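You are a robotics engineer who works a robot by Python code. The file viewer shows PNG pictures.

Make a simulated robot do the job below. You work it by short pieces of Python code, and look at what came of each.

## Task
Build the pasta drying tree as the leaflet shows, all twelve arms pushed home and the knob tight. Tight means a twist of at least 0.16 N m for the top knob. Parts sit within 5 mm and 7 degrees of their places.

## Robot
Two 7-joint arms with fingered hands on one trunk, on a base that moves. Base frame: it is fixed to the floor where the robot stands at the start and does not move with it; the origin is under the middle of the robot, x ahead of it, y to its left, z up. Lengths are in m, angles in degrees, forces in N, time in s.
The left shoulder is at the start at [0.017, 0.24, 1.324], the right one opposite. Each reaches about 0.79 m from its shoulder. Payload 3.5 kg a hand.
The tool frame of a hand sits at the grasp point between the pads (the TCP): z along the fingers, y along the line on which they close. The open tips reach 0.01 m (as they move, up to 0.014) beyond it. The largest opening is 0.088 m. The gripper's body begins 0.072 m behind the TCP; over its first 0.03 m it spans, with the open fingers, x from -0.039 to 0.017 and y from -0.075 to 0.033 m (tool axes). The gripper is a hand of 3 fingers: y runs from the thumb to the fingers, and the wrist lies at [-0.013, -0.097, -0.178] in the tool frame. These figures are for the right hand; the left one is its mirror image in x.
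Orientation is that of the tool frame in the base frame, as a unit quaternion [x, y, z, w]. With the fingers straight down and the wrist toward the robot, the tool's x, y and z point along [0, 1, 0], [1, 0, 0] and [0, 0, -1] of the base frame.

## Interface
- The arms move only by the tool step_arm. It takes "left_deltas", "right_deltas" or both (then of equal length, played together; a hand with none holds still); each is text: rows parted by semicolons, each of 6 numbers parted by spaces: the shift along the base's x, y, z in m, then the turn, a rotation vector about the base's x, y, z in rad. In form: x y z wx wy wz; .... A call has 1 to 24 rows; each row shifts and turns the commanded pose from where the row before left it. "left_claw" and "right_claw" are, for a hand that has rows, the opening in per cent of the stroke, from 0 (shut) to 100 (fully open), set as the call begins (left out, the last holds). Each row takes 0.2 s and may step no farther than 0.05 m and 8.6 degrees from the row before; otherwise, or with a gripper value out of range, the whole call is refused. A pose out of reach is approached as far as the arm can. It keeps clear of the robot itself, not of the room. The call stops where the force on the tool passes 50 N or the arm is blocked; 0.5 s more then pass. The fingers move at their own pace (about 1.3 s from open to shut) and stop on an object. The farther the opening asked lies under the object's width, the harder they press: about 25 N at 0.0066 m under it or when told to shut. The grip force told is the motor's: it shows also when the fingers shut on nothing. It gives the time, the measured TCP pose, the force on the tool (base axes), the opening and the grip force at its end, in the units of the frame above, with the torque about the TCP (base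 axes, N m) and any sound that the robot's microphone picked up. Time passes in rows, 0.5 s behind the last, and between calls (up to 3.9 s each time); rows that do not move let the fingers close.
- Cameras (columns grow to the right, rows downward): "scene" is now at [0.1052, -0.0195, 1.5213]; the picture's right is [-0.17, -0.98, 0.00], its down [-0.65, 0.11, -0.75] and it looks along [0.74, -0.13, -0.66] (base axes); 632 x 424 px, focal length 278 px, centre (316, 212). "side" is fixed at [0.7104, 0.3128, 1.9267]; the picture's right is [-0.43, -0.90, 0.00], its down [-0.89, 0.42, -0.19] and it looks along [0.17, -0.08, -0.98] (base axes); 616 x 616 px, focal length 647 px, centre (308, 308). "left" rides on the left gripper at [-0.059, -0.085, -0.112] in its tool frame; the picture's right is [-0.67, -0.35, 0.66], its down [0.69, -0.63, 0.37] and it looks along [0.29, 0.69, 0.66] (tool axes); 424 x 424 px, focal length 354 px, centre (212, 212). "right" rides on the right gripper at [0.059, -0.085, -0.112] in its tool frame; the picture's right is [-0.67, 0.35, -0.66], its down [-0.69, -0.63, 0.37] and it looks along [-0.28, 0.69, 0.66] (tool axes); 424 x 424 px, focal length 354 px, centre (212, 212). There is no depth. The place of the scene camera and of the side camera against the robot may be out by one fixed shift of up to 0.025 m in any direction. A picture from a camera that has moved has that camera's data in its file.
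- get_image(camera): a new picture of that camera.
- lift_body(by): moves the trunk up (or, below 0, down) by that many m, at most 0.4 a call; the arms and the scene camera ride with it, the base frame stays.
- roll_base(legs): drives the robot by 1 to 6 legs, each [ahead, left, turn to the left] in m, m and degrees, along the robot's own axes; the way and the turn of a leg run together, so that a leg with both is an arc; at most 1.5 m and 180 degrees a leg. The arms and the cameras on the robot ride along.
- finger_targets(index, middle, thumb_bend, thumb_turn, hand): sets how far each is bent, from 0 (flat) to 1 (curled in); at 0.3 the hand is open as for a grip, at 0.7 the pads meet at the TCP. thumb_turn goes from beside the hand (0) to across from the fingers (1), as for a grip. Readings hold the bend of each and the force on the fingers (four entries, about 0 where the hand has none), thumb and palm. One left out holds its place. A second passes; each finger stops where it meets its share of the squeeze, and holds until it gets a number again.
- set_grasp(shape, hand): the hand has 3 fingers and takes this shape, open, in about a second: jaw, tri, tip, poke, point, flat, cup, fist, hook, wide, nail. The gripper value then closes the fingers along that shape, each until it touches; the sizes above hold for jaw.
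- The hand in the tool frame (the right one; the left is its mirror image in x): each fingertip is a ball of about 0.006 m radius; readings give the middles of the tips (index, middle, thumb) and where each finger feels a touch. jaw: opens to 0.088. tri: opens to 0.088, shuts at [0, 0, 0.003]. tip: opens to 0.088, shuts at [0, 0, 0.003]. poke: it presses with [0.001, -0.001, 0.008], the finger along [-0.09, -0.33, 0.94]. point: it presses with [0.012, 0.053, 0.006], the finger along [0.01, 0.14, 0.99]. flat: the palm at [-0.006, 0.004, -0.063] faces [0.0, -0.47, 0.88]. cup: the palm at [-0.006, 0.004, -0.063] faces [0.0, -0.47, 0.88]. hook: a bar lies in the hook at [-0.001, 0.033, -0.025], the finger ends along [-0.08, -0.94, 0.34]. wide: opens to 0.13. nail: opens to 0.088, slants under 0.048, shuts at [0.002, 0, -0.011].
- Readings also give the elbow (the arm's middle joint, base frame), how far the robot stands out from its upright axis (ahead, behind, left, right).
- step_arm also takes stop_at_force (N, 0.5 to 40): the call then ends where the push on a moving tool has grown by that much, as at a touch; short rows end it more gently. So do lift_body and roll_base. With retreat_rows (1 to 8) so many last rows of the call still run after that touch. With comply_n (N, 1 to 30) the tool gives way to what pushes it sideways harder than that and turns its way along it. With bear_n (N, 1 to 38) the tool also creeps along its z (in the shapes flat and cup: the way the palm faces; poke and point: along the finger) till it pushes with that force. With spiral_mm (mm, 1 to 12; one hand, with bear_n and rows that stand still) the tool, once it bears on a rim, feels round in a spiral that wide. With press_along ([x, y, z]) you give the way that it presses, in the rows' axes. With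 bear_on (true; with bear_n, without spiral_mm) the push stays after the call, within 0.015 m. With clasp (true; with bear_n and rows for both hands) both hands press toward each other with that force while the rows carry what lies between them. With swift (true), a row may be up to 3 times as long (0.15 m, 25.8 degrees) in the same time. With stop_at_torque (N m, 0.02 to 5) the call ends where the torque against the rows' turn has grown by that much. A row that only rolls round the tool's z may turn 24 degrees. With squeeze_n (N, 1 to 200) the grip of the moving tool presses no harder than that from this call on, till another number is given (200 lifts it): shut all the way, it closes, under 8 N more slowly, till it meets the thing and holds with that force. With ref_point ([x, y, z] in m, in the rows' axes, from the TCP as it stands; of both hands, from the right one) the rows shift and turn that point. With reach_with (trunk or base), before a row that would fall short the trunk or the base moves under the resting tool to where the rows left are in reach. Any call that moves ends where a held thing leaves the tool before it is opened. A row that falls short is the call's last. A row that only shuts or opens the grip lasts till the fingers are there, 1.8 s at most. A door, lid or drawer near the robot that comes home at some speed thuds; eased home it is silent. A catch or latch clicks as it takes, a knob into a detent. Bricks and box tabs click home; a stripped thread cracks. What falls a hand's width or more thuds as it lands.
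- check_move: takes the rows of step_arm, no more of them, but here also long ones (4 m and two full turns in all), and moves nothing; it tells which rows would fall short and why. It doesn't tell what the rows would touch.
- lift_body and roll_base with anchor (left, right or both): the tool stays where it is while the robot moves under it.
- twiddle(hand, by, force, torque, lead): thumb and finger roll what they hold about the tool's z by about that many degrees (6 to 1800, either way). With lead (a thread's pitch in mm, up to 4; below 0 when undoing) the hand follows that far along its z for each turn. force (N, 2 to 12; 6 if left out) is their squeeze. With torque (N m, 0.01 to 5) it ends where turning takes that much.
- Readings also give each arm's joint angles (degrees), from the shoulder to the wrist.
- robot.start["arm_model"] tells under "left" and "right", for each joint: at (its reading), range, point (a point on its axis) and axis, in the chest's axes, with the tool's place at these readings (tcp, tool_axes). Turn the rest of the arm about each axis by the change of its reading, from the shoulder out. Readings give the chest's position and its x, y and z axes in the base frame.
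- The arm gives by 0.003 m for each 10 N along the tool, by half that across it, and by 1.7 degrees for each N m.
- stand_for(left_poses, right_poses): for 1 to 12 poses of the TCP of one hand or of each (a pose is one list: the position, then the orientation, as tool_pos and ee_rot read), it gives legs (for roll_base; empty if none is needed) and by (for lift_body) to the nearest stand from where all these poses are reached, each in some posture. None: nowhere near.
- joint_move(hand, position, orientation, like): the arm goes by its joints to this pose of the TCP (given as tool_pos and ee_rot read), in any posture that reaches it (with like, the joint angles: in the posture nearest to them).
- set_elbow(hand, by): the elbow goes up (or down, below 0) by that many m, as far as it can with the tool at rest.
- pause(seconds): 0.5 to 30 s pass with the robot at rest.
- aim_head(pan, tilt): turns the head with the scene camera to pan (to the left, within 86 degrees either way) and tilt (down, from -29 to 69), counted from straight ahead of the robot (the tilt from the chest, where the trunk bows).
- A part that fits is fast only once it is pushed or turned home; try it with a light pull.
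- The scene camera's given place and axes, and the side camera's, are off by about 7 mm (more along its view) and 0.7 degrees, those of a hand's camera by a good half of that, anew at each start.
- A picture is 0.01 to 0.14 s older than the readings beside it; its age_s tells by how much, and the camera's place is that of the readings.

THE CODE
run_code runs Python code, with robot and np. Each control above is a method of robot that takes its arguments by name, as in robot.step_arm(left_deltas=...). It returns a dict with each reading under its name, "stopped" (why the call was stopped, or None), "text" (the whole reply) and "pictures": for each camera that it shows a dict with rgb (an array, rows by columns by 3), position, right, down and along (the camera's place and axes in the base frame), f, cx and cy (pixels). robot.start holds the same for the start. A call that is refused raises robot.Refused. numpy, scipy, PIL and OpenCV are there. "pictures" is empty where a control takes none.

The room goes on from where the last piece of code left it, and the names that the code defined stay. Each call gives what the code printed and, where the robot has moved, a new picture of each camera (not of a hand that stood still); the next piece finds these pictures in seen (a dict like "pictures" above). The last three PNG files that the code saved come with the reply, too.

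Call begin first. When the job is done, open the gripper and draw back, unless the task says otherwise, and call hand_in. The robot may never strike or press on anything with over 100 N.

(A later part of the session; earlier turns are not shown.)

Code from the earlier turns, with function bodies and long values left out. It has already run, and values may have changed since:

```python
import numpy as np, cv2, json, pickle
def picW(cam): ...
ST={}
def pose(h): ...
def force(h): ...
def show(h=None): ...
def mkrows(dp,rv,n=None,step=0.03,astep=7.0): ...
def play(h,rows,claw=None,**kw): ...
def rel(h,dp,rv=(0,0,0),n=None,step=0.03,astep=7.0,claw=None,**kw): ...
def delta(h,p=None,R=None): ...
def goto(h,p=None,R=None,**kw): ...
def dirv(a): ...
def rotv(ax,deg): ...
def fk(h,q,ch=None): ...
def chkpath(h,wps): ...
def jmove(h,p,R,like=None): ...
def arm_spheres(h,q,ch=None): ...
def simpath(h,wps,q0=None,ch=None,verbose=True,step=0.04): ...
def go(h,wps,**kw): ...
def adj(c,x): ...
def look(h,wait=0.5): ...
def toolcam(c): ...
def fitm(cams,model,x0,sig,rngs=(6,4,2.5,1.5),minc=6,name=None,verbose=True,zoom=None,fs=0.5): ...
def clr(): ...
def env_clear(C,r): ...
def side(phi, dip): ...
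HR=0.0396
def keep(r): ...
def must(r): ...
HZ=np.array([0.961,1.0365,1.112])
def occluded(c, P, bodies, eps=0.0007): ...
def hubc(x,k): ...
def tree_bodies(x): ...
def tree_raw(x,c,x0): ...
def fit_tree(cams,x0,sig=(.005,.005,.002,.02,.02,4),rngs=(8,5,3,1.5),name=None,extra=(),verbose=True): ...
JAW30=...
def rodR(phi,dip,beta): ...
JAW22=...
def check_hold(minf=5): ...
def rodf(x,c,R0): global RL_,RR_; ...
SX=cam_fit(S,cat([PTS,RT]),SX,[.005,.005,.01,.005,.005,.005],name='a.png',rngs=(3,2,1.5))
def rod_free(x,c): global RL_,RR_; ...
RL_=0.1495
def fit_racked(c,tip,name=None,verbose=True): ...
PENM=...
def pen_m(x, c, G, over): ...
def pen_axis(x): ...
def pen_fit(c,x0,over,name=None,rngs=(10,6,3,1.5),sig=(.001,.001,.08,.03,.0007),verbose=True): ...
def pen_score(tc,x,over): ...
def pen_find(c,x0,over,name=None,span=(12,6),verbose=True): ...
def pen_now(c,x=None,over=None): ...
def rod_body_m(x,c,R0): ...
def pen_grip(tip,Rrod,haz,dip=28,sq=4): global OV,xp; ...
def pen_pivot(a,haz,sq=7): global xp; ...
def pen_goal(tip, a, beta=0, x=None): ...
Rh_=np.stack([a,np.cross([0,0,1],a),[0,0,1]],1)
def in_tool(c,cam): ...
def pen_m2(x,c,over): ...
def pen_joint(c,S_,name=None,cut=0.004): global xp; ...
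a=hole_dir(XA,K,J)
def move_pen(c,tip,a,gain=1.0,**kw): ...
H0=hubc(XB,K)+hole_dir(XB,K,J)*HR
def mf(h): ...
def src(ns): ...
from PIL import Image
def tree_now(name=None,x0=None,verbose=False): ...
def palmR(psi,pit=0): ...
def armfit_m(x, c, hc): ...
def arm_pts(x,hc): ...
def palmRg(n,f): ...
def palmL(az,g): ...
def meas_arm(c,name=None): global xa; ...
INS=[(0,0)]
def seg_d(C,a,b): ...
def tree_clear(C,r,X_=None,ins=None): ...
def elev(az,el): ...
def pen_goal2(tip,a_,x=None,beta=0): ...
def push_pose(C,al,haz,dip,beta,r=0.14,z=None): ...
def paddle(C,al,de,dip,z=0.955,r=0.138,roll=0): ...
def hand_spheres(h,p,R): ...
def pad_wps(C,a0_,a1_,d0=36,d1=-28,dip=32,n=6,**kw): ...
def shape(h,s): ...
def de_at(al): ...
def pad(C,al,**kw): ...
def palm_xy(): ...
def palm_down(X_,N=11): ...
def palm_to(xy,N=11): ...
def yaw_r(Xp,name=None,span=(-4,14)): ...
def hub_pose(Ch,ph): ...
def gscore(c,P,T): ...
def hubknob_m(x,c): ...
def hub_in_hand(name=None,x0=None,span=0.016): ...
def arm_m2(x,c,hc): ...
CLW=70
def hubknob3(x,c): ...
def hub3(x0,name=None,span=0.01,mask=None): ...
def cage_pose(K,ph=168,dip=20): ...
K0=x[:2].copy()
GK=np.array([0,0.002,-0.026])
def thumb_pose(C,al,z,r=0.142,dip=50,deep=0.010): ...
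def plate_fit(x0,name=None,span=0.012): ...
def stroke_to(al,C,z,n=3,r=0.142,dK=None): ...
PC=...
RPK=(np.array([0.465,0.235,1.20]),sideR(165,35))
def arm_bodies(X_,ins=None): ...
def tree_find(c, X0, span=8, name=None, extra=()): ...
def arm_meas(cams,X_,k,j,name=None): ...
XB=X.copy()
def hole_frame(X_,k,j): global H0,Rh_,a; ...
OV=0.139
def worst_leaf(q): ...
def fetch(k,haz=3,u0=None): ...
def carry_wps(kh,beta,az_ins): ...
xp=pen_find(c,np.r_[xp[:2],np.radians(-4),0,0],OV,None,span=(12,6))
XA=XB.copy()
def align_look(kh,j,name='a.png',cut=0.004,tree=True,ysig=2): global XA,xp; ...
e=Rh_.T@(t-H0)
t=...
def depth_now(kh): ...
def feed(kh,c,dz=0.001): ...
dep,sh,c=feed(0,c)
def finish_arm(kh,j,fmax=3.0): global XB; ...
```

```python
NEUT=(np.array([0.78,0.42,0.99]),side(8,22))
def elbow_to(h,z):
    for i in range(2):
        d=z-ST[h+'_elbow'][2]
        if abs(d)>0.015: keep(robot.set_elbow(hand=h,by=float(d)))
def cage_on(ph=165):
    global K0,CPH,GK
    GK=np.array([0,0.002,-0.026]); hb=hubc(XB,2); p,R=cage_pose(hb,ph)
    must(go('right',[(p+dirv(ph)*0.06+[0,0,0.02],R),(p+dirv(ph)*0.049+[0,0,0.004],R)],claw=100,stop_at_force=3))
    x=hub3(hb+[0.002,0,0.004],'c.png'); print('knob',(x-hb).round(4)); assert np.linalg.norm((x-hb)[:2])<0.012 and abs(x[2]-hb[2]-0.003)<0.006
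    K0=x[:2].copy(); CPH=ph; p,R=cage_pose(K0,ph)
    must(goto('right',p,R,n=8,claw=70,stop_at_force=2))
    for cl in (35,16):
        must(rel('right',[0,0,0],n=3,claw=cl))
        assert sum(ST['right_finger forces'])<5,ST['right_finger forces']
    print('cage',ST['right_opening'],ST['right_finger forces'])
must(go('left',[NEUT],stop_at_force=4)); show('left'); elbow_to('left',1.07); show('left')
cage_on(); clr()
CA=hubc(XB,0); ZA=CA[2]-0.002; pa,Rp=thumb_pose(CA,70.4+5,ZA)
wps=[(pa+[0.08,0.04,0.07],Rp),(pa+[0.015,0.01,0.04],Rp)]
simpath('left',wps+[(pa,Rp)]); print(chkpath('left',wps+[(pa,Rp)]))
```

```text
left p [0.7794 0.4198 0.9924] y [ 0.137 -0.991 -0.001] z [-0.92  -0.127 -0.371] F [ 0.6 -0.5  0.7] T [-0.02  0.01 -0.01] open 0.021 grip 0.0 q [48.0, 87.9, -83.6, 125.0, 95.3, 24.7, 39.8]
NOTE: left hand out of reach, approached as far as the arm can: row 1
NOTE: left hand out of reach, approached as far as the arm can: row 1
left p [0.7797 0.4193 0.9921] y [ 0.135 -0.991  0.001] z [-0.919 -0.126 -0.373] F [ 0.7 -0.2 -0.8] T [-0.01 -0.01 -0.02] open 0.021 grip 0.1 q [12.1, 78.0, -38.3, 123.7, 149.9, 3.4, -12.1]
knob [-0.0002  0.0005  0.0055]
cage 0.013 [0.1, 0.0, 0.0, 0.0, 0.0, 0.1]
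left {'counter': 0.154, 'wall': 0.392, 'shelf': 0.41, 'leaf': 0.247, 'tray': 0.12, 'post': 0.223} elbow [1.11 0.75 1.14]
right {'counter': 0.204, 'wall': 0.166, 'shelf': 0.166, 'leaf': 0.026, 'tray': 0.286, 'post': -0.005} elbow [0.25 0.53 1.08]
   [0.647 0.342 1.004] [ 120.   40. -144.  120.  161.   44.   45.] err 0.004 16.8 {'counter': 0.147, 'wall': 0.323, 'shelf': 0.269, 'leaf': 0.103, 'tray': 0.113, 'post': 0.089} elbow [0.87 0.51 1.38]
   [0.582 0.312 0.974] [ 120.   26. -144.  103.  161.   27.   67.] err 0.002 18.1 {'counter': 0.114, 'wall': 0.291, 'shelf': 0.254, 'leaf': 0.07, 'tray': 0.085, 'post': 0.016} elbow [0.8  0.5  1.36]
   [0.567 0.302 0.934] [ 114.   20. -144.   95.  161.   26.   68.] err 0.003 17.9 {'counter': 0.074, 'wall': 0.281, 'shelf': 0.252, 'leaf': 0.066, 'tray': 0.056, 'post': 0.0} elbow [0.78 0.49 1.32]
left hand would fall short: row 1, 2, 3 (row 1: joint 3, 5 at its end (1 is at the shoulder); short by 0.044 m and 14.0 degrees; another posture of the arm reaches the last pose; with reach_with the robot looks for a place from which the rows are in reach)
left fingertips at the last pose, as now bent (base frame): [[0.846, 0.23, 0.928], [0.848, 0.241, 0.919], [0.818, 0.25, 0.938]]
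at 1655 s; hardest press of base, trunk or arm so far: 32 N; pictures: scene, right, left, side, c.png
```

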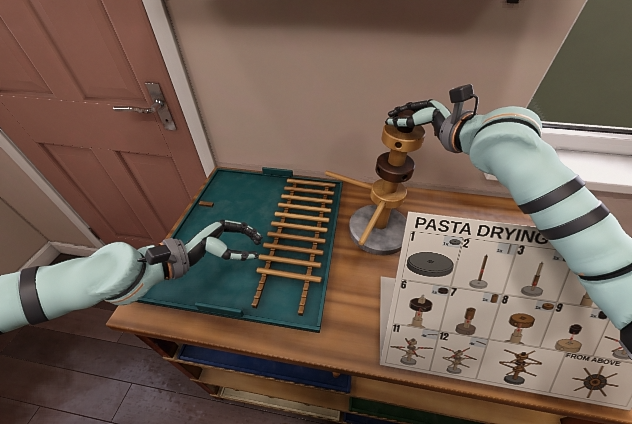

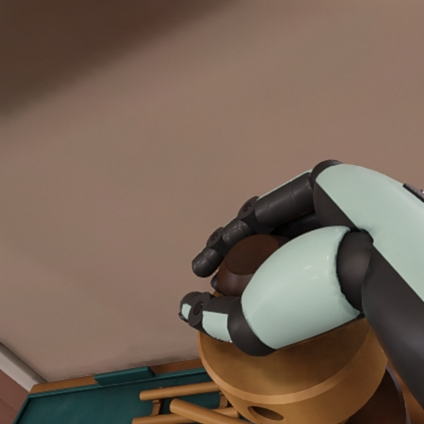

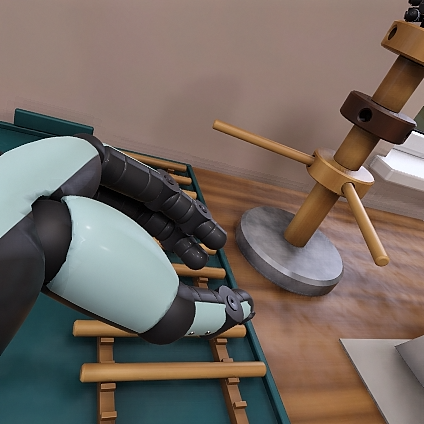

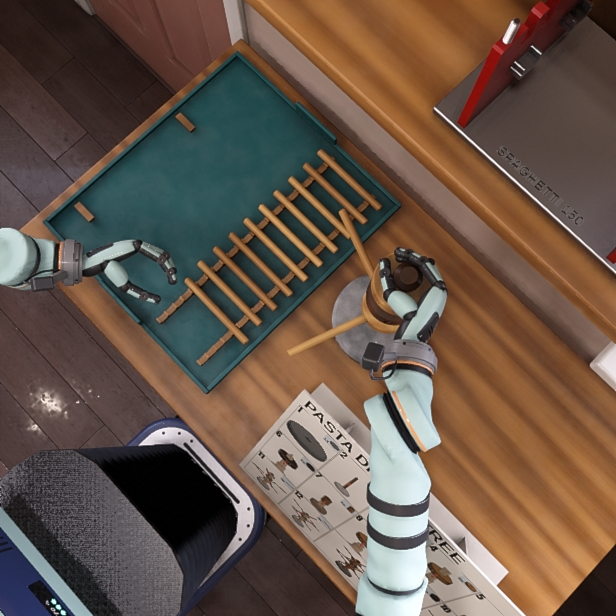

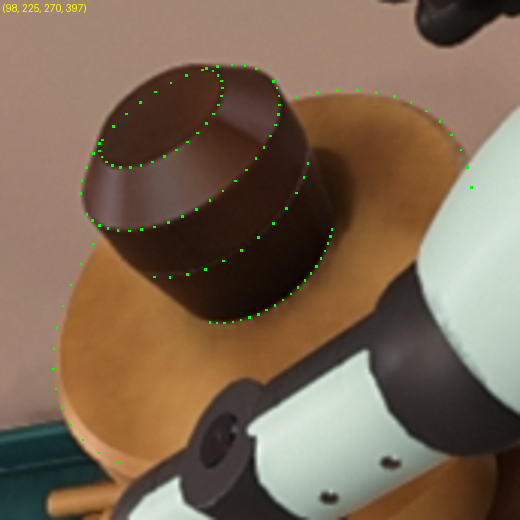

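```python
qt=np.array([22,70,-45,122,45,-22,98.]); o=fk('left',qt); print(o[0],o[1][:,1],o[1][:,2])
q0=np.array(ST['left_joint angles'])
for s in np.linspace(0,1,7):
    q=q0+(qt-q0)*s; C,r=arm_spheres('left',q); print(fk('left',q)[0].round(3),env_clear(C,r)['tray'],'%.3f'%tree_clear(C,r)[0].min())
src(['jmove'])
```

```text
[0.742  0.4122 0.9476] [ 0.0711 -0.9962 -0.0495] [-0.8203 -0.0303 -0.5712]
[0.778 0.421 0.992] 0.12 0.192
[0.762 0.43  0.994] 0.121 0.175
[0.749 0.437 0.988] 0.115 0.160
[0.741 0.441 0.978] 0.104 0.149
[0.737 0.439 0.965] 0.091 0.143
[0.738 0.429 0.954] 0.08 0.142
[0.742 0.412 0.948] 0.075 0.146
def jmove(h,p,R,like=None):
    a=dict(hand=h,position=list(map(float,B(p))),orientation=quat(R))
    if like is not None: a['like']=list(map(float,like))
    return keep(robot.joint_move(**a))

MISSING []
at 1655 s; hardest press of base, trunk or arm so far: 32 N; pictures: none, as the robot has not moved
```

```python
QTH=np.array([25,72,-45,124,45,-28,100.]); pT,RT_=fk('left',QTH)[:2]; pT=pT+[0,0,0.02]; print(pT)
must(jmove('left',pT,RT_,like=QTH)); show('left')
def thumb_in(k,az):
    global CA,ZA
    CA=hubc(XB,k); ZA=CA[2]-0.002; pa,Rp=thumb_pose(CA,az+4,ZA,r=0.146)
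    wps=[(np.r_[pa[:2]+[0.08,0.04],pa[2]+0.07],Rp),(pa+[0.012,0.008,0.04],Rp)]
    t=chkpath('left',wps+[(pa,Rp)]); assert 'every row' in t,t
    must(go('left',wps,claw=CLW,squeeze_n=200,stop_at_force=3)); clr()
    must(go('left',[(pa,Rp)],stop_at_force=2,step=0.008)); print(ST['left_finger forces'],ST['left_joint angles'])
thumb_in(0,70.4); clr()
```

```text
[0.7488 0.4048 0.9792]
STOPPED: stopped (right hand): the held thing left the tool; the commanded pose is now the measured one
Traceback (most recent call last):
  File "code276", line 3, in <module>
    must(jmove('left',pT,RT_,like=QTH)); show('left')
    ~~~~^^^^^^^^^^^^^^^^^^^^^^^^^^^^^^^
  File "code130", line 2, in must
    assert r is not None and not r['stopped'], 'stopped or not run'
           ^^^^^^^^^^^^^^^^^^^^^^^^^^^^^^^^^^
AssertionError: stopped or not run
at 1656 s; hardest press of base, trunk or arm so far: 32 N; pictures: scene, side
```

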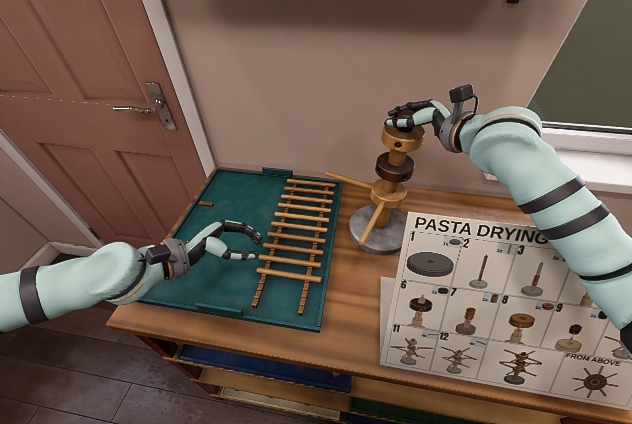

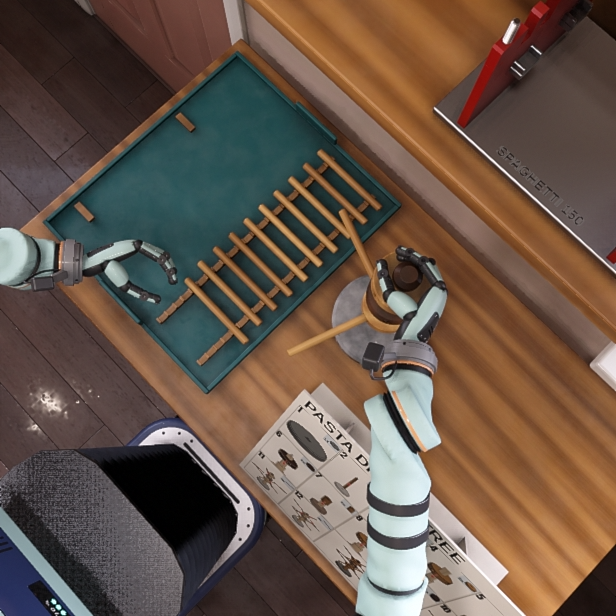

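```python
print(ST['right_opening'],ST['right_finger forces'])
must(jmove('left',pT,RT_,like=QTH)); show('left')
def thumb_in(k,az):
    global CA,ZA
    CA=hubc(XB,k); ZA=CA[2]-0.002; pa,Rp=thumb_pose(CA,az+4,ZA,r=0.146)
    wps=[(np.r_[pa[:2]+[0.08,0.04],pa[2]+0.07],Rp),(pa+[0.012,0.008,0.04],Rp)]
    t=chkpath('left',wps+[(pa,Rp)]); assert 'every row' in t,t
    must(go('left',wps,claw=CLW,squeeze_n=200,stop_at_force=3)); clr()
    must(go('left',[(pa,Rp)],stop_at_force=2,step=0.008)); print(ST['left_finger forces'],ST['left_joint angles'])
thumb_in(0,70.4); clr()
```

```text
0.0129 [0.1, 0.0, 0.0, 0.0, 0.1, 0.0]
left p [0.7492 0.4049 0.9784] y [ 0.071 -0.997 -0.013] z [-0.761 -0.046 -0.647] F [-0.5  0.6 -0.9] T [ 0.03  0.01 -0.01] open 0.021 grip 0.0 q [25.1, 73.7, -42.1, 126.4, 49.7, -30.3, 99.1]
left {'counter': 0.127, 'wall': 0.299, 'shelf': 0.293, 'leaf': 0.045, 'tray': 0.095, 'post': 0.028} elbow [0.87 0.57 1.02]
right {'counter': 0.204, 'wall': 0.165, 'shelf': 0.165, 'leaf': 0.026, 'tray': 0.286, 'post': -0.005} elbow [0.25 0.53 1.08]
[0.0, 0.0, 0.0, 0.0, 0.0, 0.0] [44.1, 17.9, -44.1, 98.6, 45.0, -100.5, 153.0]
left {'counter': 0.086, 'wall': 0.292, 'shelf': 0.323, 'leaf': 0.02, 'tray': 0.06, 'post': 0.015} elbow [0.87 0.58 1.01]
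right {'counter': 0.204, 'wall': 0.165, 'shelf': 0.165, 'leaf': 0.026, 'tray': 0.286, 'post': -0.005} elbow [0.25 0.53 1.08]
at 1669 s; hardest press of base, trunk or arm so far: 32 N; pictures: scene, left, side
```

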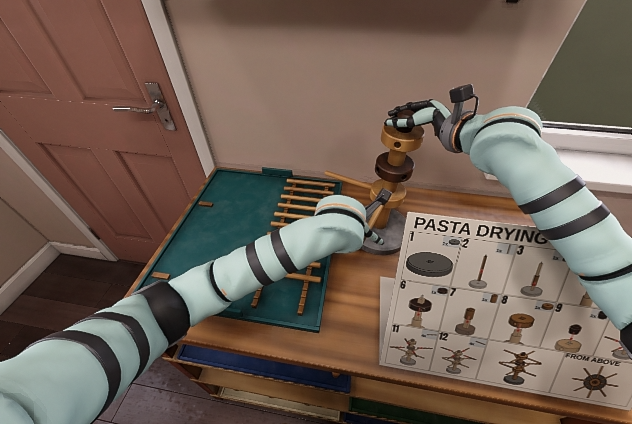

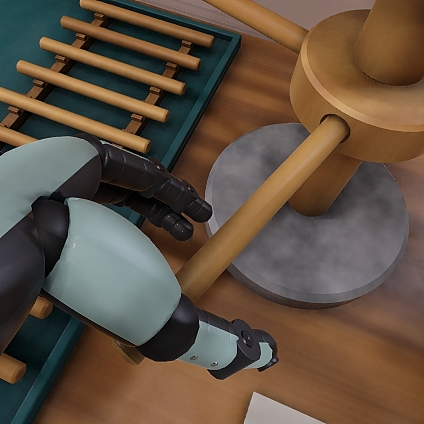

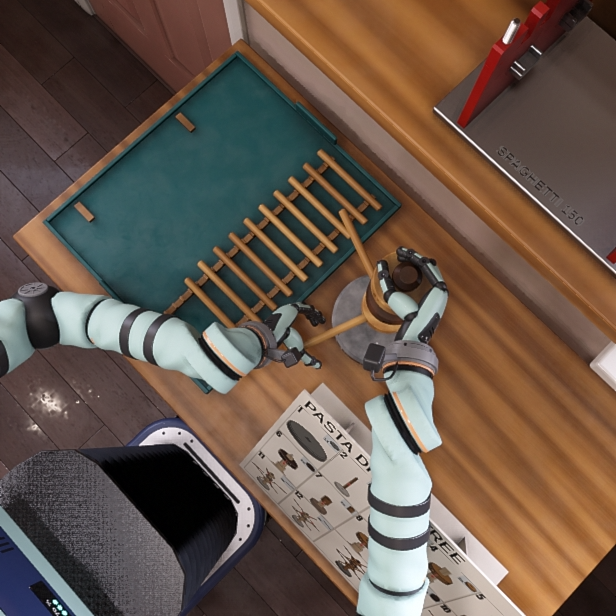

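```python
def thumb_pose(C,al,z,r=0.142,dip=50,deep=0.010):
    haz=np.interp(al,[-35,-10,65,85],[24,20,42,45]); beta=np.interp(al,[-35,-10,30,65,85],[-8,-12,-8,-12,-28])
    R=rodR(haz,dip,beta); A=np.r_[np.asarray(C)[:2]+dirv(al)[:2]*r,z]
    t=R@np.array([0,-0.05,1.]); t/=np.linalg.norm(t); n=np.cross(t,dirv(al)); n/=np.linalg.norm(n); n*=np.sign(n@dirv(al-90))
    Bp=A-n*0.0125; s=max((Bp[2]-(z-deep))/-t[2],0.012); tip=Bp+t*s
    return tip-R@np.array([0,-(0.006+0.044*CLW/100),0.002]),R
def soft(f):
    # repeat a move that was cut short only by the false 'held thing left' notice of the loose ring
    for i in range(3):
        r=f()
        if r['stopped'] and 'held thing left' in r['stopped']: continue
        return must(r)
    must(r)
def turn(k,az0,al_end,Ctarget,step=7.5):
    global PC,CPH
    PC=plate_fit(XB[:2]); P0=PC.copy(); dC=np.clip(np.asarray(Ctarget)-P0,-0.014,0.014); print('plate',PC.round(4),'shift',dC.round(4))
    als=np.linspace(az0-4,al_end,int(np.ceil((az0-4-al_end)/step))+1); f=(HZ[k]-0.84)/0.31
    for al in als:
        s=np.clip((az0-6-al)/55,0,1); Kc=K0+dC*s-dirv(al-90)[:2]*0.003*s; CPH=float(np.interp(al,[-30,50],[118,165]))
        p,R=cage_pose(Kc,CPH); soft(lambda: goto('right',p,R,n=2,stop_at_force=7))
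        C=PC*(1-f)+(Kc+dirv(al-90)[:2]*0.004)*f
        p,R=thumb_pose(C,al,ZA,r=float(np.interp(al,[-33,66],[0.132,0.146])))
        def mv():
            dp,rv=delta('left',p,R); return play('left',mkrows(dp,rv,n=3)+[np.zeros(6)]*2,stop_at_force=12)
        soft(mv)
        Rq=rotv([0,0,1],al); FL=Rq.T@mf('left'); FR=Rq.T@mf('right'); PC=plate_fit(PC,None,0.008)
        print('%.0f'%al,'L',FL.round(1),ST['left_finger forces'][4],'R',FR.round(1),np.array(ST['right_finger forces'])[[0,1,4,5]],'plate',PC.round(4),'q4',ST['left_joint angles'][3])
        assert np.linalg.norm(FL)<11 and PC[0]<0.563 and np.linalg.norm(PC-Kc)<0.028 and FR[2]<5
    return C
C=turn(0,70.4,-33,[0.548,0.197])
S=picW('side'); Image.fromarray(S['rgb'][190:390,260:460]).resize((1000,1000),Image.LANCZOS).save('b.png'); clr()
```

```text
plate [0.5343 0.1957] shift [0.0137 0.0013]
66 L [-0.3  1.1  0.3] 0.6 R [0.3 0.1 0.3] [0.1 0.  0.  0. ] plate [0.5342 0.1958] q4 101.9
59 L [1.2 4.8 2.9] 6.2 R [ 0.5 -0.  -0. ] [0.  0.  0.8 0. ] plate [0.5367 0.1966] q4 101.9
52 L [1.2 5.9 4.8] 7.8 R [ 2.2 -0.8  0. ] [0.3 0.  1.9 0. ] plate [0.5408 0.1957] q4 100.9
45 L [-0.2  6.8  4.4] 7.8 R [ 1.1 -1.7  1. ] [1.5 0.  2.4 0. ] plate [0.5444 0.1948] q4 99.6
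38 L [-0.1  6.6  1.9] 7.1 R [-0.1 -2.5  1.4] [3.2 2.  3.2 0. ] plate [0.5456 0.1945] q4 97.2
31 L [-1.2  5.8  1.7] 6.0 R [-0.3 -2.  -0.8] [3.6 0.3 3.3 0. ] plate [0.5454 0.1956] q4 95.0
24 L [-1.6  5.7  0.6] 5.2 R [-0.4 -1.7  0.6] [1.4 0.  1.2 0.1] plate [0.5466 0.1973] q4 91.0
17 L [0.6 5.7 1.5] 5.8 R [-0.8 -1.6  0. ] [1.8 0.7 0.1 0. ] plate [0.5494 0.1962] q4 85.7
10 L [-0.3  5.2 -0.6] 5.4 R [-0.3 -2.   0. ] [1.3 1.5 0.4 0.1] plate [0.5512 0.1938] q4 79.9
2 L [-0.4  5.5 -0.2] 5.9 R [-0.6 -2.6 -0.4] [1.2 2.  0.3 0. ] plate [0.5509 0.1944] q4 72.4
-5 L [ 0.2  5.8 -0.3] 5.3 R [-1.  -2.8  0.2] [1.9 1.5 0.1 0.1] plate [0.5511 0.1947] q4 64.5
-12 L [ 1.   5.7 -0.4] 5.7 R [-1.6 -2.4  1.1] [1.8 1.2 0.1 0. ] plate [0.5507 0.1943] q4 55.3
-19 L [0.4 6.2 0.1] 6.4 R [-1.6 -3.3  1.3] [3.  0.9 0.1 0.1] plate [0.5498 0.1945] q4 47.2
-26 L [ 0.8  5.9 -0.3] 5.8 R [-1.1 -3.2  0.8] [2.8 0.9 0.  0. ] plate [0.5479 0.1946] q4 40.5
-33 L [-0.3  7.1  0.2] 7.0 R [-0.9 -3.8  3.3] [5.  0.8 0.  0.1] plate [0.547  0.1955] q4 25.9
left {'counter': 0.096, 'wall': 0.073, 'shelf': 0.263, 'leaf': 0.211, 'tray': 0.062, 'post': 0.06} elbow [0.82 0.49 1.13]
right {'counter': 0.167, 'wall': 0.18, 'shelf': 0.164, 'leaf': 0.035, 'tray': 0.257, 'post': -0.007} elbow [0.38 0.54 1.05]
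at 1708 s; hardest press of base, trunk or arm so far: 32 N; pictures: scene, right, left, side, b.png
```

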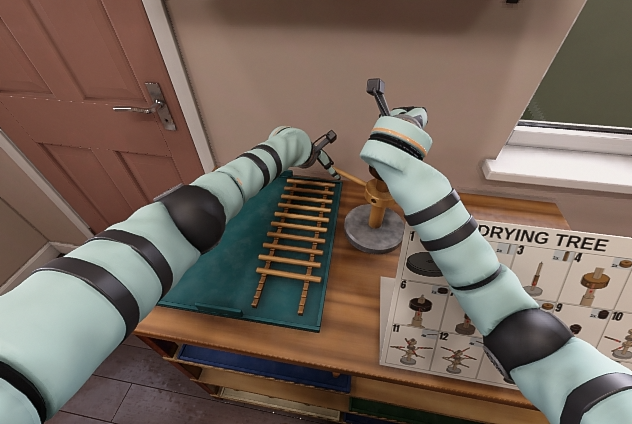

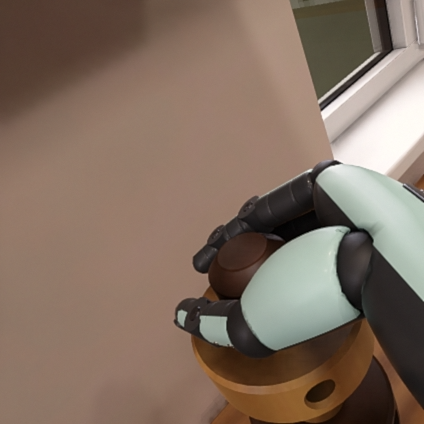

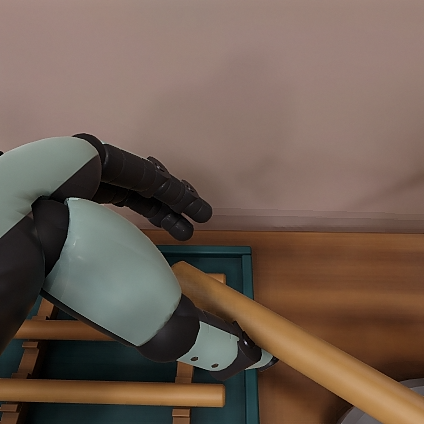

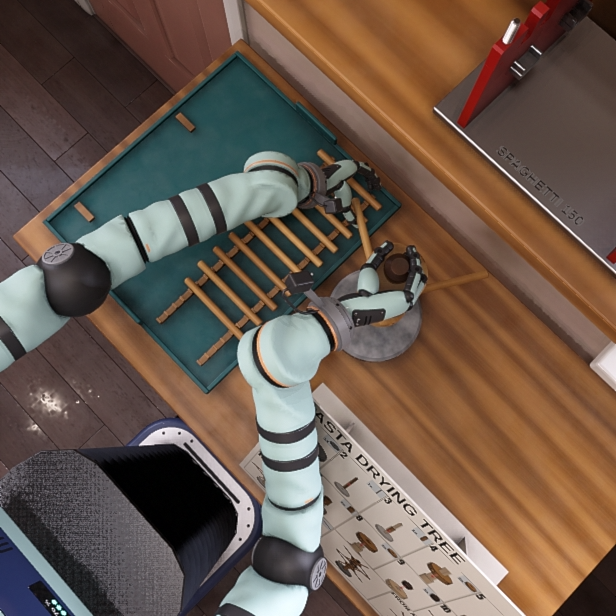

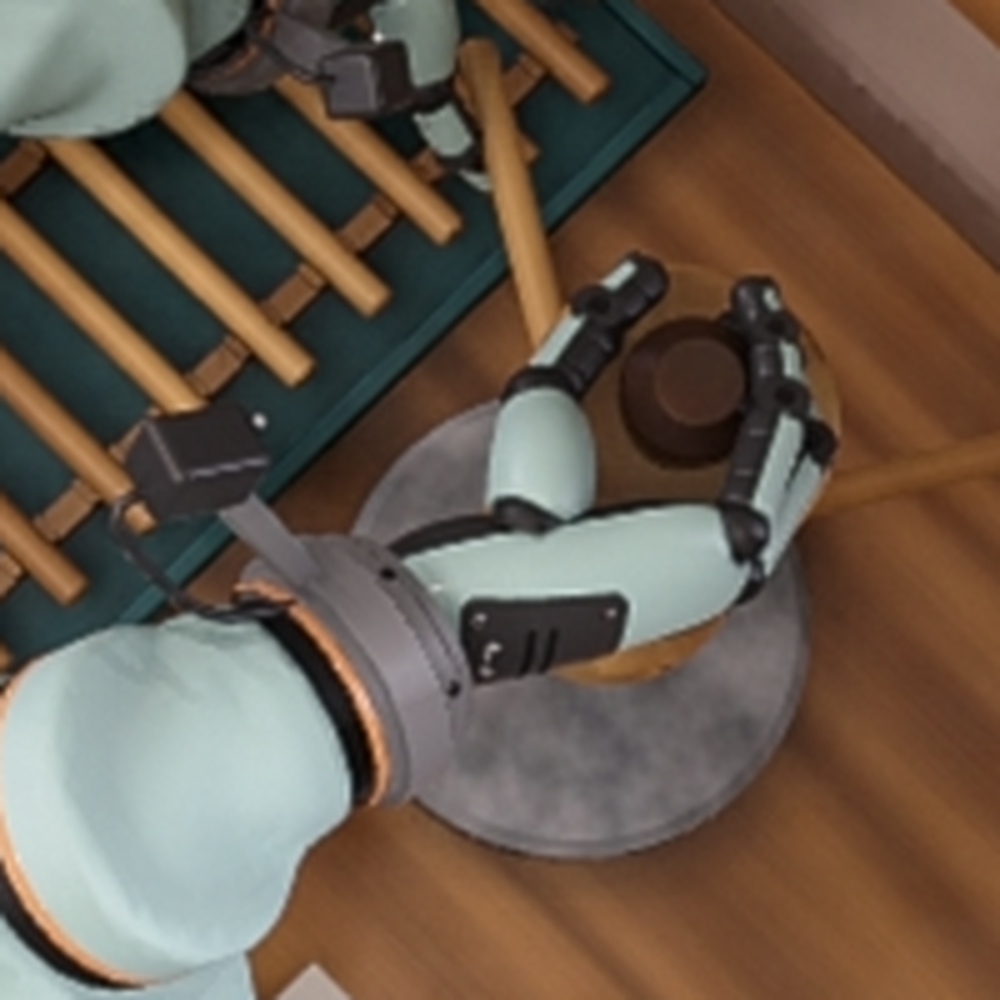

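```python
RZO=0.0005
def turn_off(C,al_end):
    soft(lambda: go('left',[thumb_pose(C,al_end+9,ZA,r=0.135)],step=0.006))
    soft(lambda: rel('left',[0.04,0.025,0.045],n=4,stop_at_force=3))
    soft(lambda: rel('right',[0,0,0.0],n=3,claw=70))
    pr,Rr=pose('right'); must(rel('right',-Rr[:,2]*0.05+[0,0,0.018],n=5,stop_at_force=3))
    must(go('right',[RPK],stop_at_force=3))
def survey(dyaw,kv=0,name='a.png',span=8):
    global XB
    # view from the rack side, outside the arms' sweep
    Rv=side(22,18); pv=np.array([0.745,0.345,HZ[kv]+0.01])
    must(go('left',[(np.r_[0.75,0.27,max(pv[2],pose('left')[0][2])],side(18,30)),(pv,Rv)],claw=21,stop_at_force=3))
    c=look('left'); c['mask']=JAW22
    X0=XB.copy(); X0[:2]=plate_fit(PC); X0[3:5]=0; X0[2]=-0.0025; X0[5]+=dyaw
    XB=tree_find(c,X0,span=span,name=name); S=adj(picW('side'),SX); S['far']=True; S.pop('mask',None); print('plate',X0[:2].round(4))
    return c,S
turn_off(C,-33); c,S=survey(-96)
for k_,j_ in INS: arm_meas([S],XB,k_,j_,'b.png')
show('left')
```

```text
fit [   0.5463    0.1921   -0.0028    0.0071    0.0063 -115.915 ] sd [0.0006 0.0007 0.0003 0.0031 0.0033 0.3675] n 85 med|r| 0.18 inl 0.89
plate [0.5469 0.1954]
arm 0 0 az-hole -1.5 el -2.3 r 0.1614
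arm 0 1 az-hole -0.3 el -2.2 r 0.1649
left p [0.7452 0.3478 0.9714] y [ 0.37  -0.929 -0.005] z [-0.885 -0.351 -0.307] F [-0.2  0.7  0.2] T [-0.01 -0.04  0.02] open 0.0177 grip 0.0 q [7.6, 43.1, -21.2, 115.8, 36.3, -26.9, 98.5]
at 1732 s; hardest press of base, trunk or arm so far: 32 N; pictures: scene, right, left, side, a.png, b.png
```

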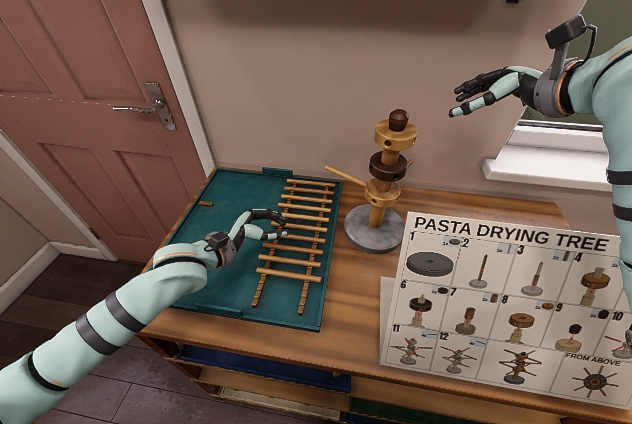

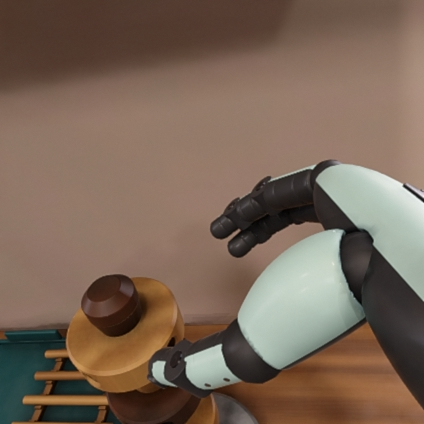

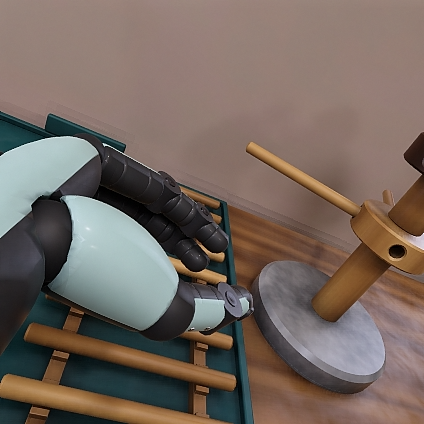

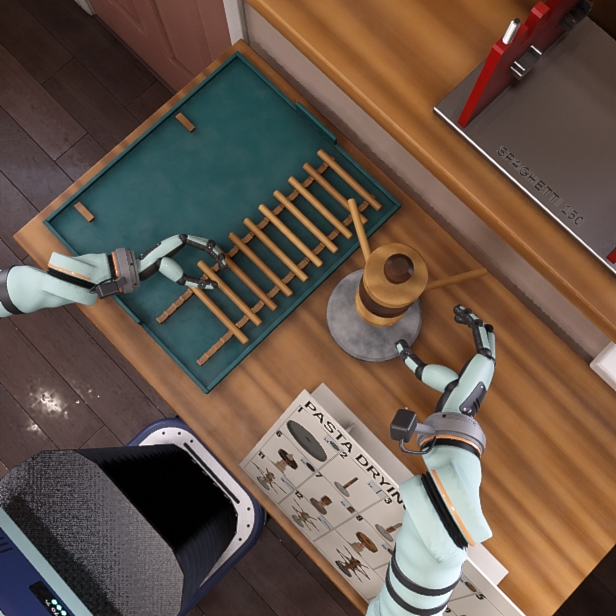

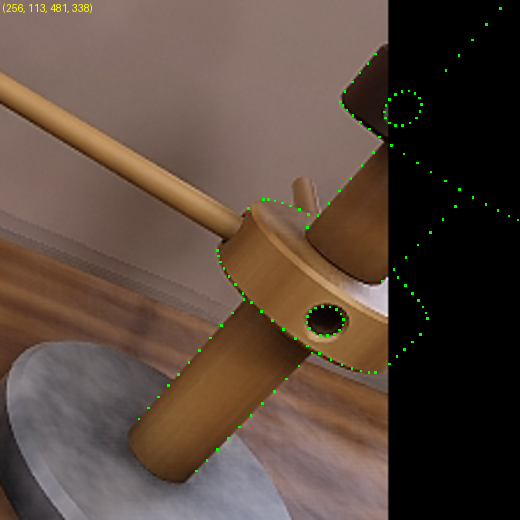

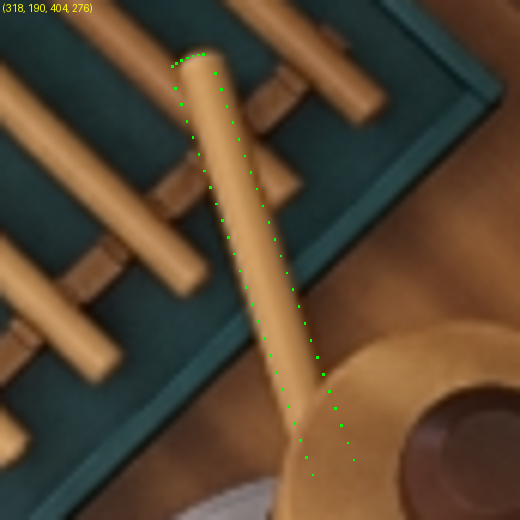

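```python
def bring(kh,j,beta=-35):
    global XA,xp
    hole_frame(XB,kh,j); az=np.degrees(np.arctan2(a[1],a[0])); print('hole az %.1f'%az)
    c=look('left'); xp=pen_find(c,xp,OV,None,span=(8,4))
    x=xp.copy(); x[2]=0; x[3]=0; z=H0[2]
    t,_,_=pen_now(c)
    w1=[pen_goal2([0.715,max(t[1],0.33),0.895],elev(12,18),x=x)]
    if t[1]<0.3: w1=[pen_goal2([0.70,t[1]+0.01,0.885],elev(8,18),x=x)]+w1
    must(go('left',w1,step=0.015,astep=4,stop_at_force=4)); check_hold(3)
    if ST['left_elbow'][2]<1.17: keep(robot.set_elbow(hand='left',by=float(1.2-ST['left_elbow'][2])))
    print(ST['left_joint angles'])
    w2=[pen_goal2([0.705,0.325,z+0.006],elev(36,2),x=x,beta=beta*0.4)]
    w3=[pen_goal2(hubc(XB,kh)+dirv(az-12)*0.105+[0,0,0.003],elev(az-13,0),x=x,beta=beta*0.8),pen_goal2(H0+a*0.028,a,x=x,beta=beta)]
    tx=chkpath('left',w2+w3+[pen_goal2(H0-a*0.035,a,x=x,beta=beta)]); assert 'every row' in tx,tx
    must(go('left',w2,step=0.015,astep=4,stop_at_force=4)); check_hold(3)
    c=look('left'); xp=pen_find(c,np.r_[xp[:2],np.radians(-4),0,0],OV,None,span=(12,6)); assert abs(np.degrees(xp[2]))<14
    must(go('left',w3,step=0.015,astep=4,stop_at_force=4)); check_hold(3); print(ST['left_joint angles']); clr()
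    XA=XB.copy(); return align_look(kh,j)
def align(kh,j,c):
    must(move_pen(c,H0+a*0.011,a,n=6,stop_at_force=2)); c,t,a_=align_look(kh,j,ysig=0.01); e=Rh_.T@(t-H0)
    if np.hypot(e[1],e[2])>0.0012:
        must(move_pen(c,H0+a*0.008,a,n=4,stop_at_force=2)); c,t,a_=align_look(kh,j,ysig=0.01)
    return c
fetch(2); c,t,a_=bring(0,2); c=align(0,2,c)
```

```text
tip [0.667  0.3811 0.8437] d [-0.021  -0.0003 -0.0036]
0.004 [2.8, 1.4, 0.0, 0.1, 5.4, 0.0] [[-0.0033, 0.0049, 0.0037], [0.0065, 0.0052, 0.0024], [-0.0005, -0.0054, 0.0035]] [0.2 2.1 1.4]
pen: g [-0.0002 -0.    ] ang [-6.59  2.47] dover -0.0000 open 0.0047 [2.3, 2.6, 0.0, 0.0, 3.8, 0.0]
hole az 64.1
pen: g [-0.0009 -0.0001] ang [-5.43  1.75] dover -0.0000 open 0.0049 [3.6, 4.7, 0.1, 0.1, 6.2, 0.1]
[41.8, 84.7, -85.5, 108.4, 64.9, 37.1, 64.8]
pen: g [-0.0006 -0.0003] ang [2.27 4.16] dover -0.0000 open 0.0054 [3.1, 5.8, 0.0, 0.0, 6.4, 0.0]
[37.2, 29.1, -71.9, 117.9, 111.3, 115.4, -13.7]
left {'counter': 0.09, 'wall': 0.386, 'shelf': 0.433, 'leaf': 0.075, 'tray': 0.056, 'post': 0.132} elbow [0.93 0.61 1.  ]
right {'counter': 0.206, 'wall': 0.208, 'shelf': 0.131, 'leaf': 0.08, 'tray': 0.376, 'post': 0.068} elbow [0.23 0.54 1.09]
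tree [   0.5468    0.1945   -0.0022   -0.006     0.007  -116.407 ]
pen [0.0038 0.0066] [ 1.26 -1.58] dover 0.0055 | tip [ 0.0189  0.0035 -0.0081] axis [ 0.9996 -0.0296  0.0019] [3.2, 5.9, 0.0, 0.0, 6.8, 0.1]
tree [   0.5471    0.1948   -0.0027   -0.0045    0.0055 -116.4068]
pen [0.0041 0.0068] [ 1.4  -1.52] dover 0.0063 | tip [ 0.011  -0.0002 -0.0004] axis [1.     0.0009 0.005 ] [2.8, 6.3, 0.0, 0.0, 6.9, 0.1]
at 1769 s; hardest press of base, trunk or arm so far: 32 N; pictures: scene, left, side, a.png, b.png
```

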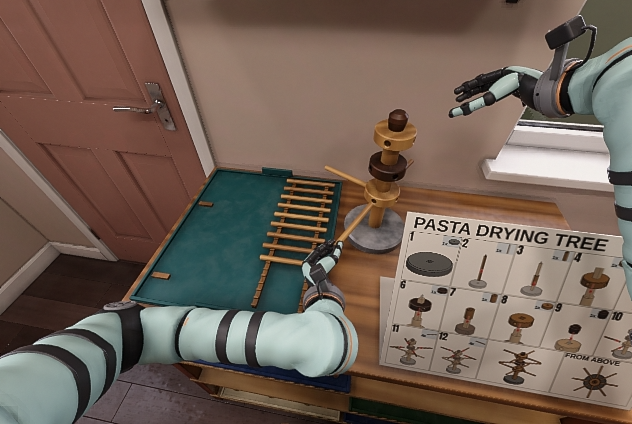

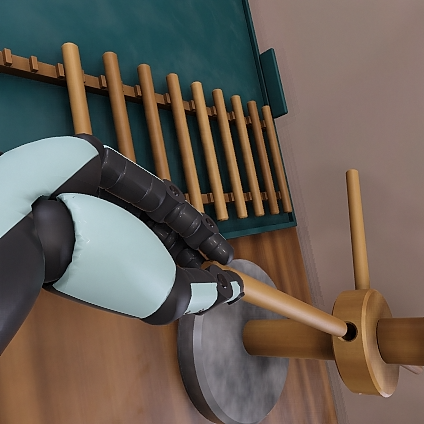

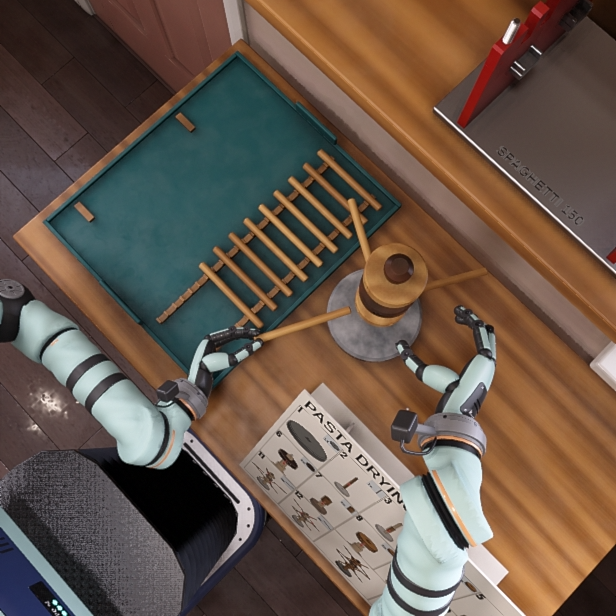

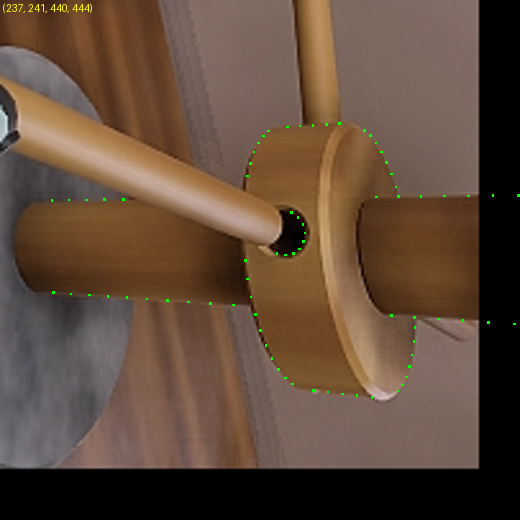

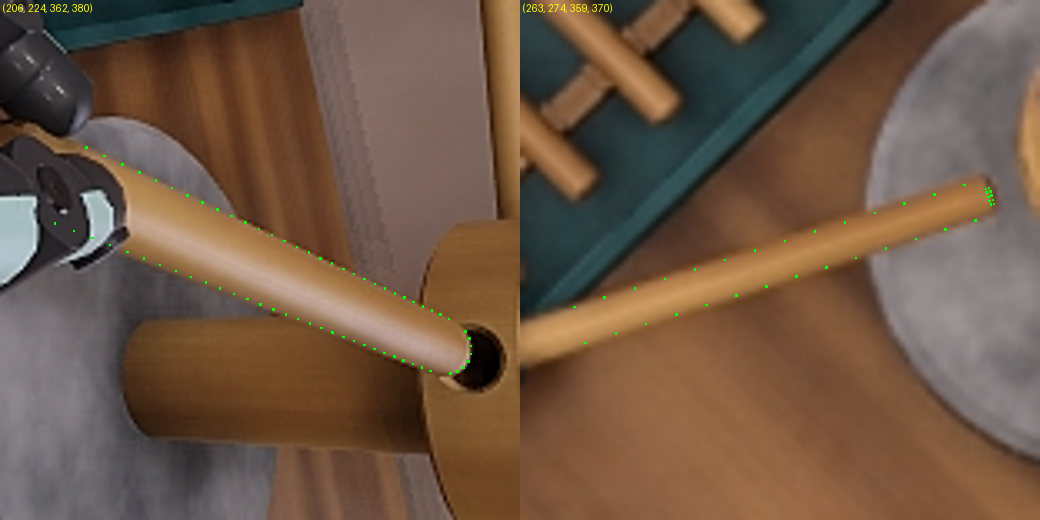

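```python
def pen_joint(c,S_,name=None,cut=0.004):
    global xp,OV
    tc=toolcam(c); tc['mask']=PENM; sc=in_tool(c,adj(S_,SX)); sc['lead']=True; sc['cut']=cut
    x0=xp.copy(); x0[:2]=0; x0[4]=0
    x0=pen_find(c,x0,OV,None,span=(5,6),verbose=False)
    xp=fitm([tc,sc],lambda x,c: pen_m2(x,c,OV),x0,(.0002,.0002,.03,.03,.004 if cut<0.01 else 0.0003),rngs=(5,3,2,1.5),name=name,verbose=False)
    OV+=xp[4]; xp[4]=0
    t,a_,g=pen_now(c); print('pen',xp[:2].round(4),np.degrees(xp[2:4]).round(2),'OV %.4f'%OV,'| tip',(Rh_.T@(t-H0)).round(4),'axis',(Rh_.T@a_).round(3),ST['left_finger forces'])
    return t,a_
print(OV,ST.get('left_touch'),ST['left_fingertips']); OV=0.1455; xp[4]=0
c=look('left',0); pen_joint(c,picW('side'),'b.png'); pen_joint(c,picW('side'),'b.png')
Image.fromarray(c['rgb'][200:360,140:380]).resize((1200,800),Image.LANCZOS).save('a.png')
```

```text
0.1389987458979576 [[-0.0021, 0.0052, 0.0026], [0.007, 0.006, 0.0031], [0.0014, -0.004, 0.0026]] [[-0.0043, 0.0075, 0.0027], [0.0089, 0.0086, 0.0034], [-0.0002, -0.0081, 0.0027]]
pen [0.0004 0.0006] [2.94 1.06] OV 0.1458 | tip [ 0.0107 -0.0004 -0.0007] axis [0.998 0.022 0.053] [2.8, 6.3, 0.0, 0.0, 6.9, 0.1]
pen [0.0005 0.0008] [2.9  0.98] OV 0.1458 | tip [ 0.0107 -0.0004 -0.0007] axis [0.998 0.022 0.051] [2.8, 6.3, 0.0, 0.0, 6.9, 0.1]
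at 1769 s; hardest press of base, trunk or arm so far: 32 N; pictures: b.png, a.png
```

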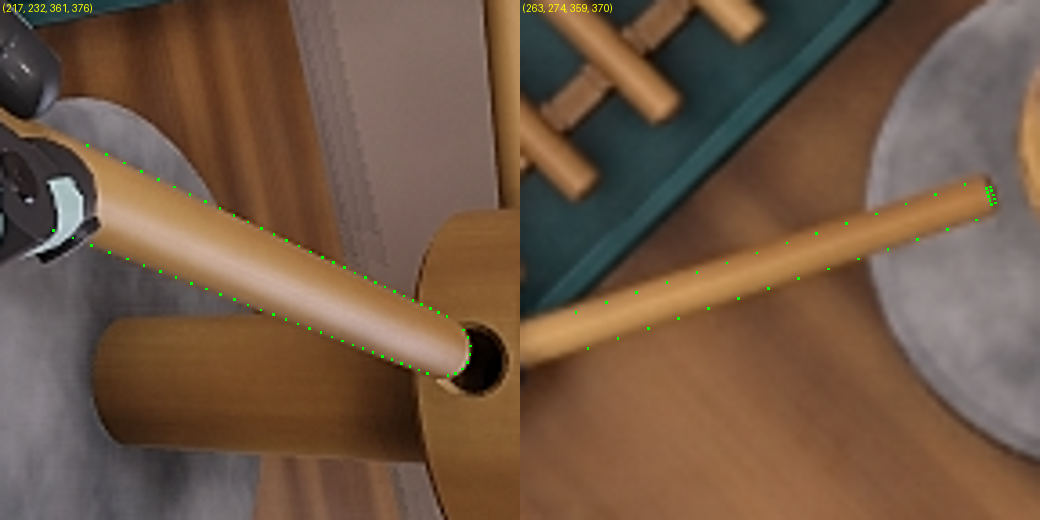

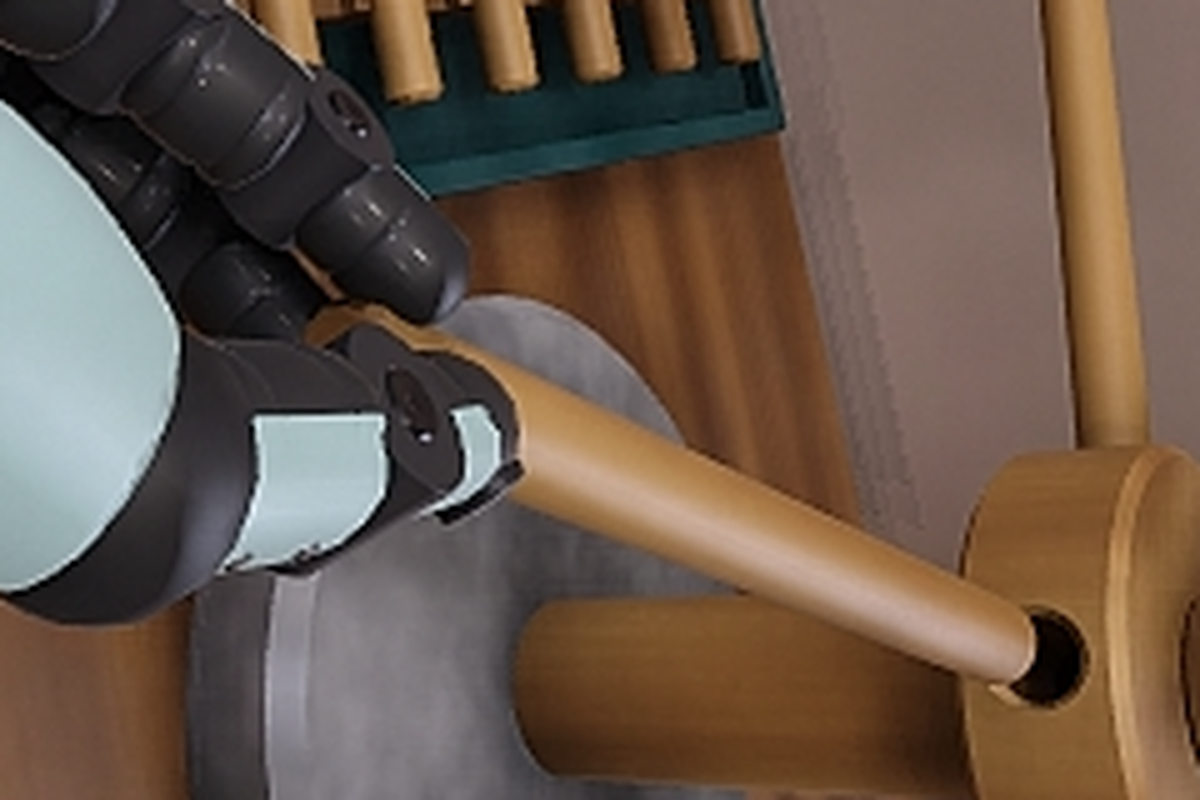

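```python
must(move_pen(c,H0+a*0.010,a,n=5,stop_at_force=2)); c,t,a_=align_look(0,2,ysig=0.01)
e=Rh_.T@(t-H0); assert np.hypot(e[1],e[2])<0.003
dep,sh,c=feed(0,c); finish_arm(0,2);
```

```text
tree [   0.5475    0.1939   -0.0029   -0.0008    0.0064 -116.4072]
pen [0.001  0.0016] [2.97 0.43] OV 0.1440 | tip [ 0.0117  0.0008 -0.001 ] axis [ 1.    -0.009 -0.004] [2.8, 6.3, 0.0, 0.0, 6.9, 0.0]
depth 6.7 hub shift [-0.6  1.4 -0.3] F [-0.   0.2 -0.2] [2.5, 5.7, 0.0, 0.0, 6.9, 0.1]
depth 21.6 hub shift [-0.1  0.6 -0.4] F [ 0.4 -0.8 -0.8] [2.4, 6.5, 0.0, 0.0, 7.1, 0.0]
   [ 0.4  -0.17 -0.02]   [ 2.25 -0.06  0.88]
depth 21.3 hub shift [-4.3  0.2  0.1] F [2.  0.6 1. ] [2.2, 6.2, 0.0, 0.0, 7.7, 0.0]
   [4.33 0.55 1.63]
depth 21.5 hub shift [-5.3 -0.8  0.5] F [ 4.1 -0.6  0.9] [2.6, 5.9, 0.0, 0.0, 8.6, 0.0]
tree [   0.5453    0.1921   -0.0034    0.0025    0.0115 -116.4072]
arm 0 1 az-hole 1.5 el -2.2 r 0.1656
arm 0 2 az-hole 0.8 el -2.4 r 0.1682
at 1787 s; hardest press of base, trunk or arm so far: 32 N; pictures: scene, left, side, a.png, b.png
```

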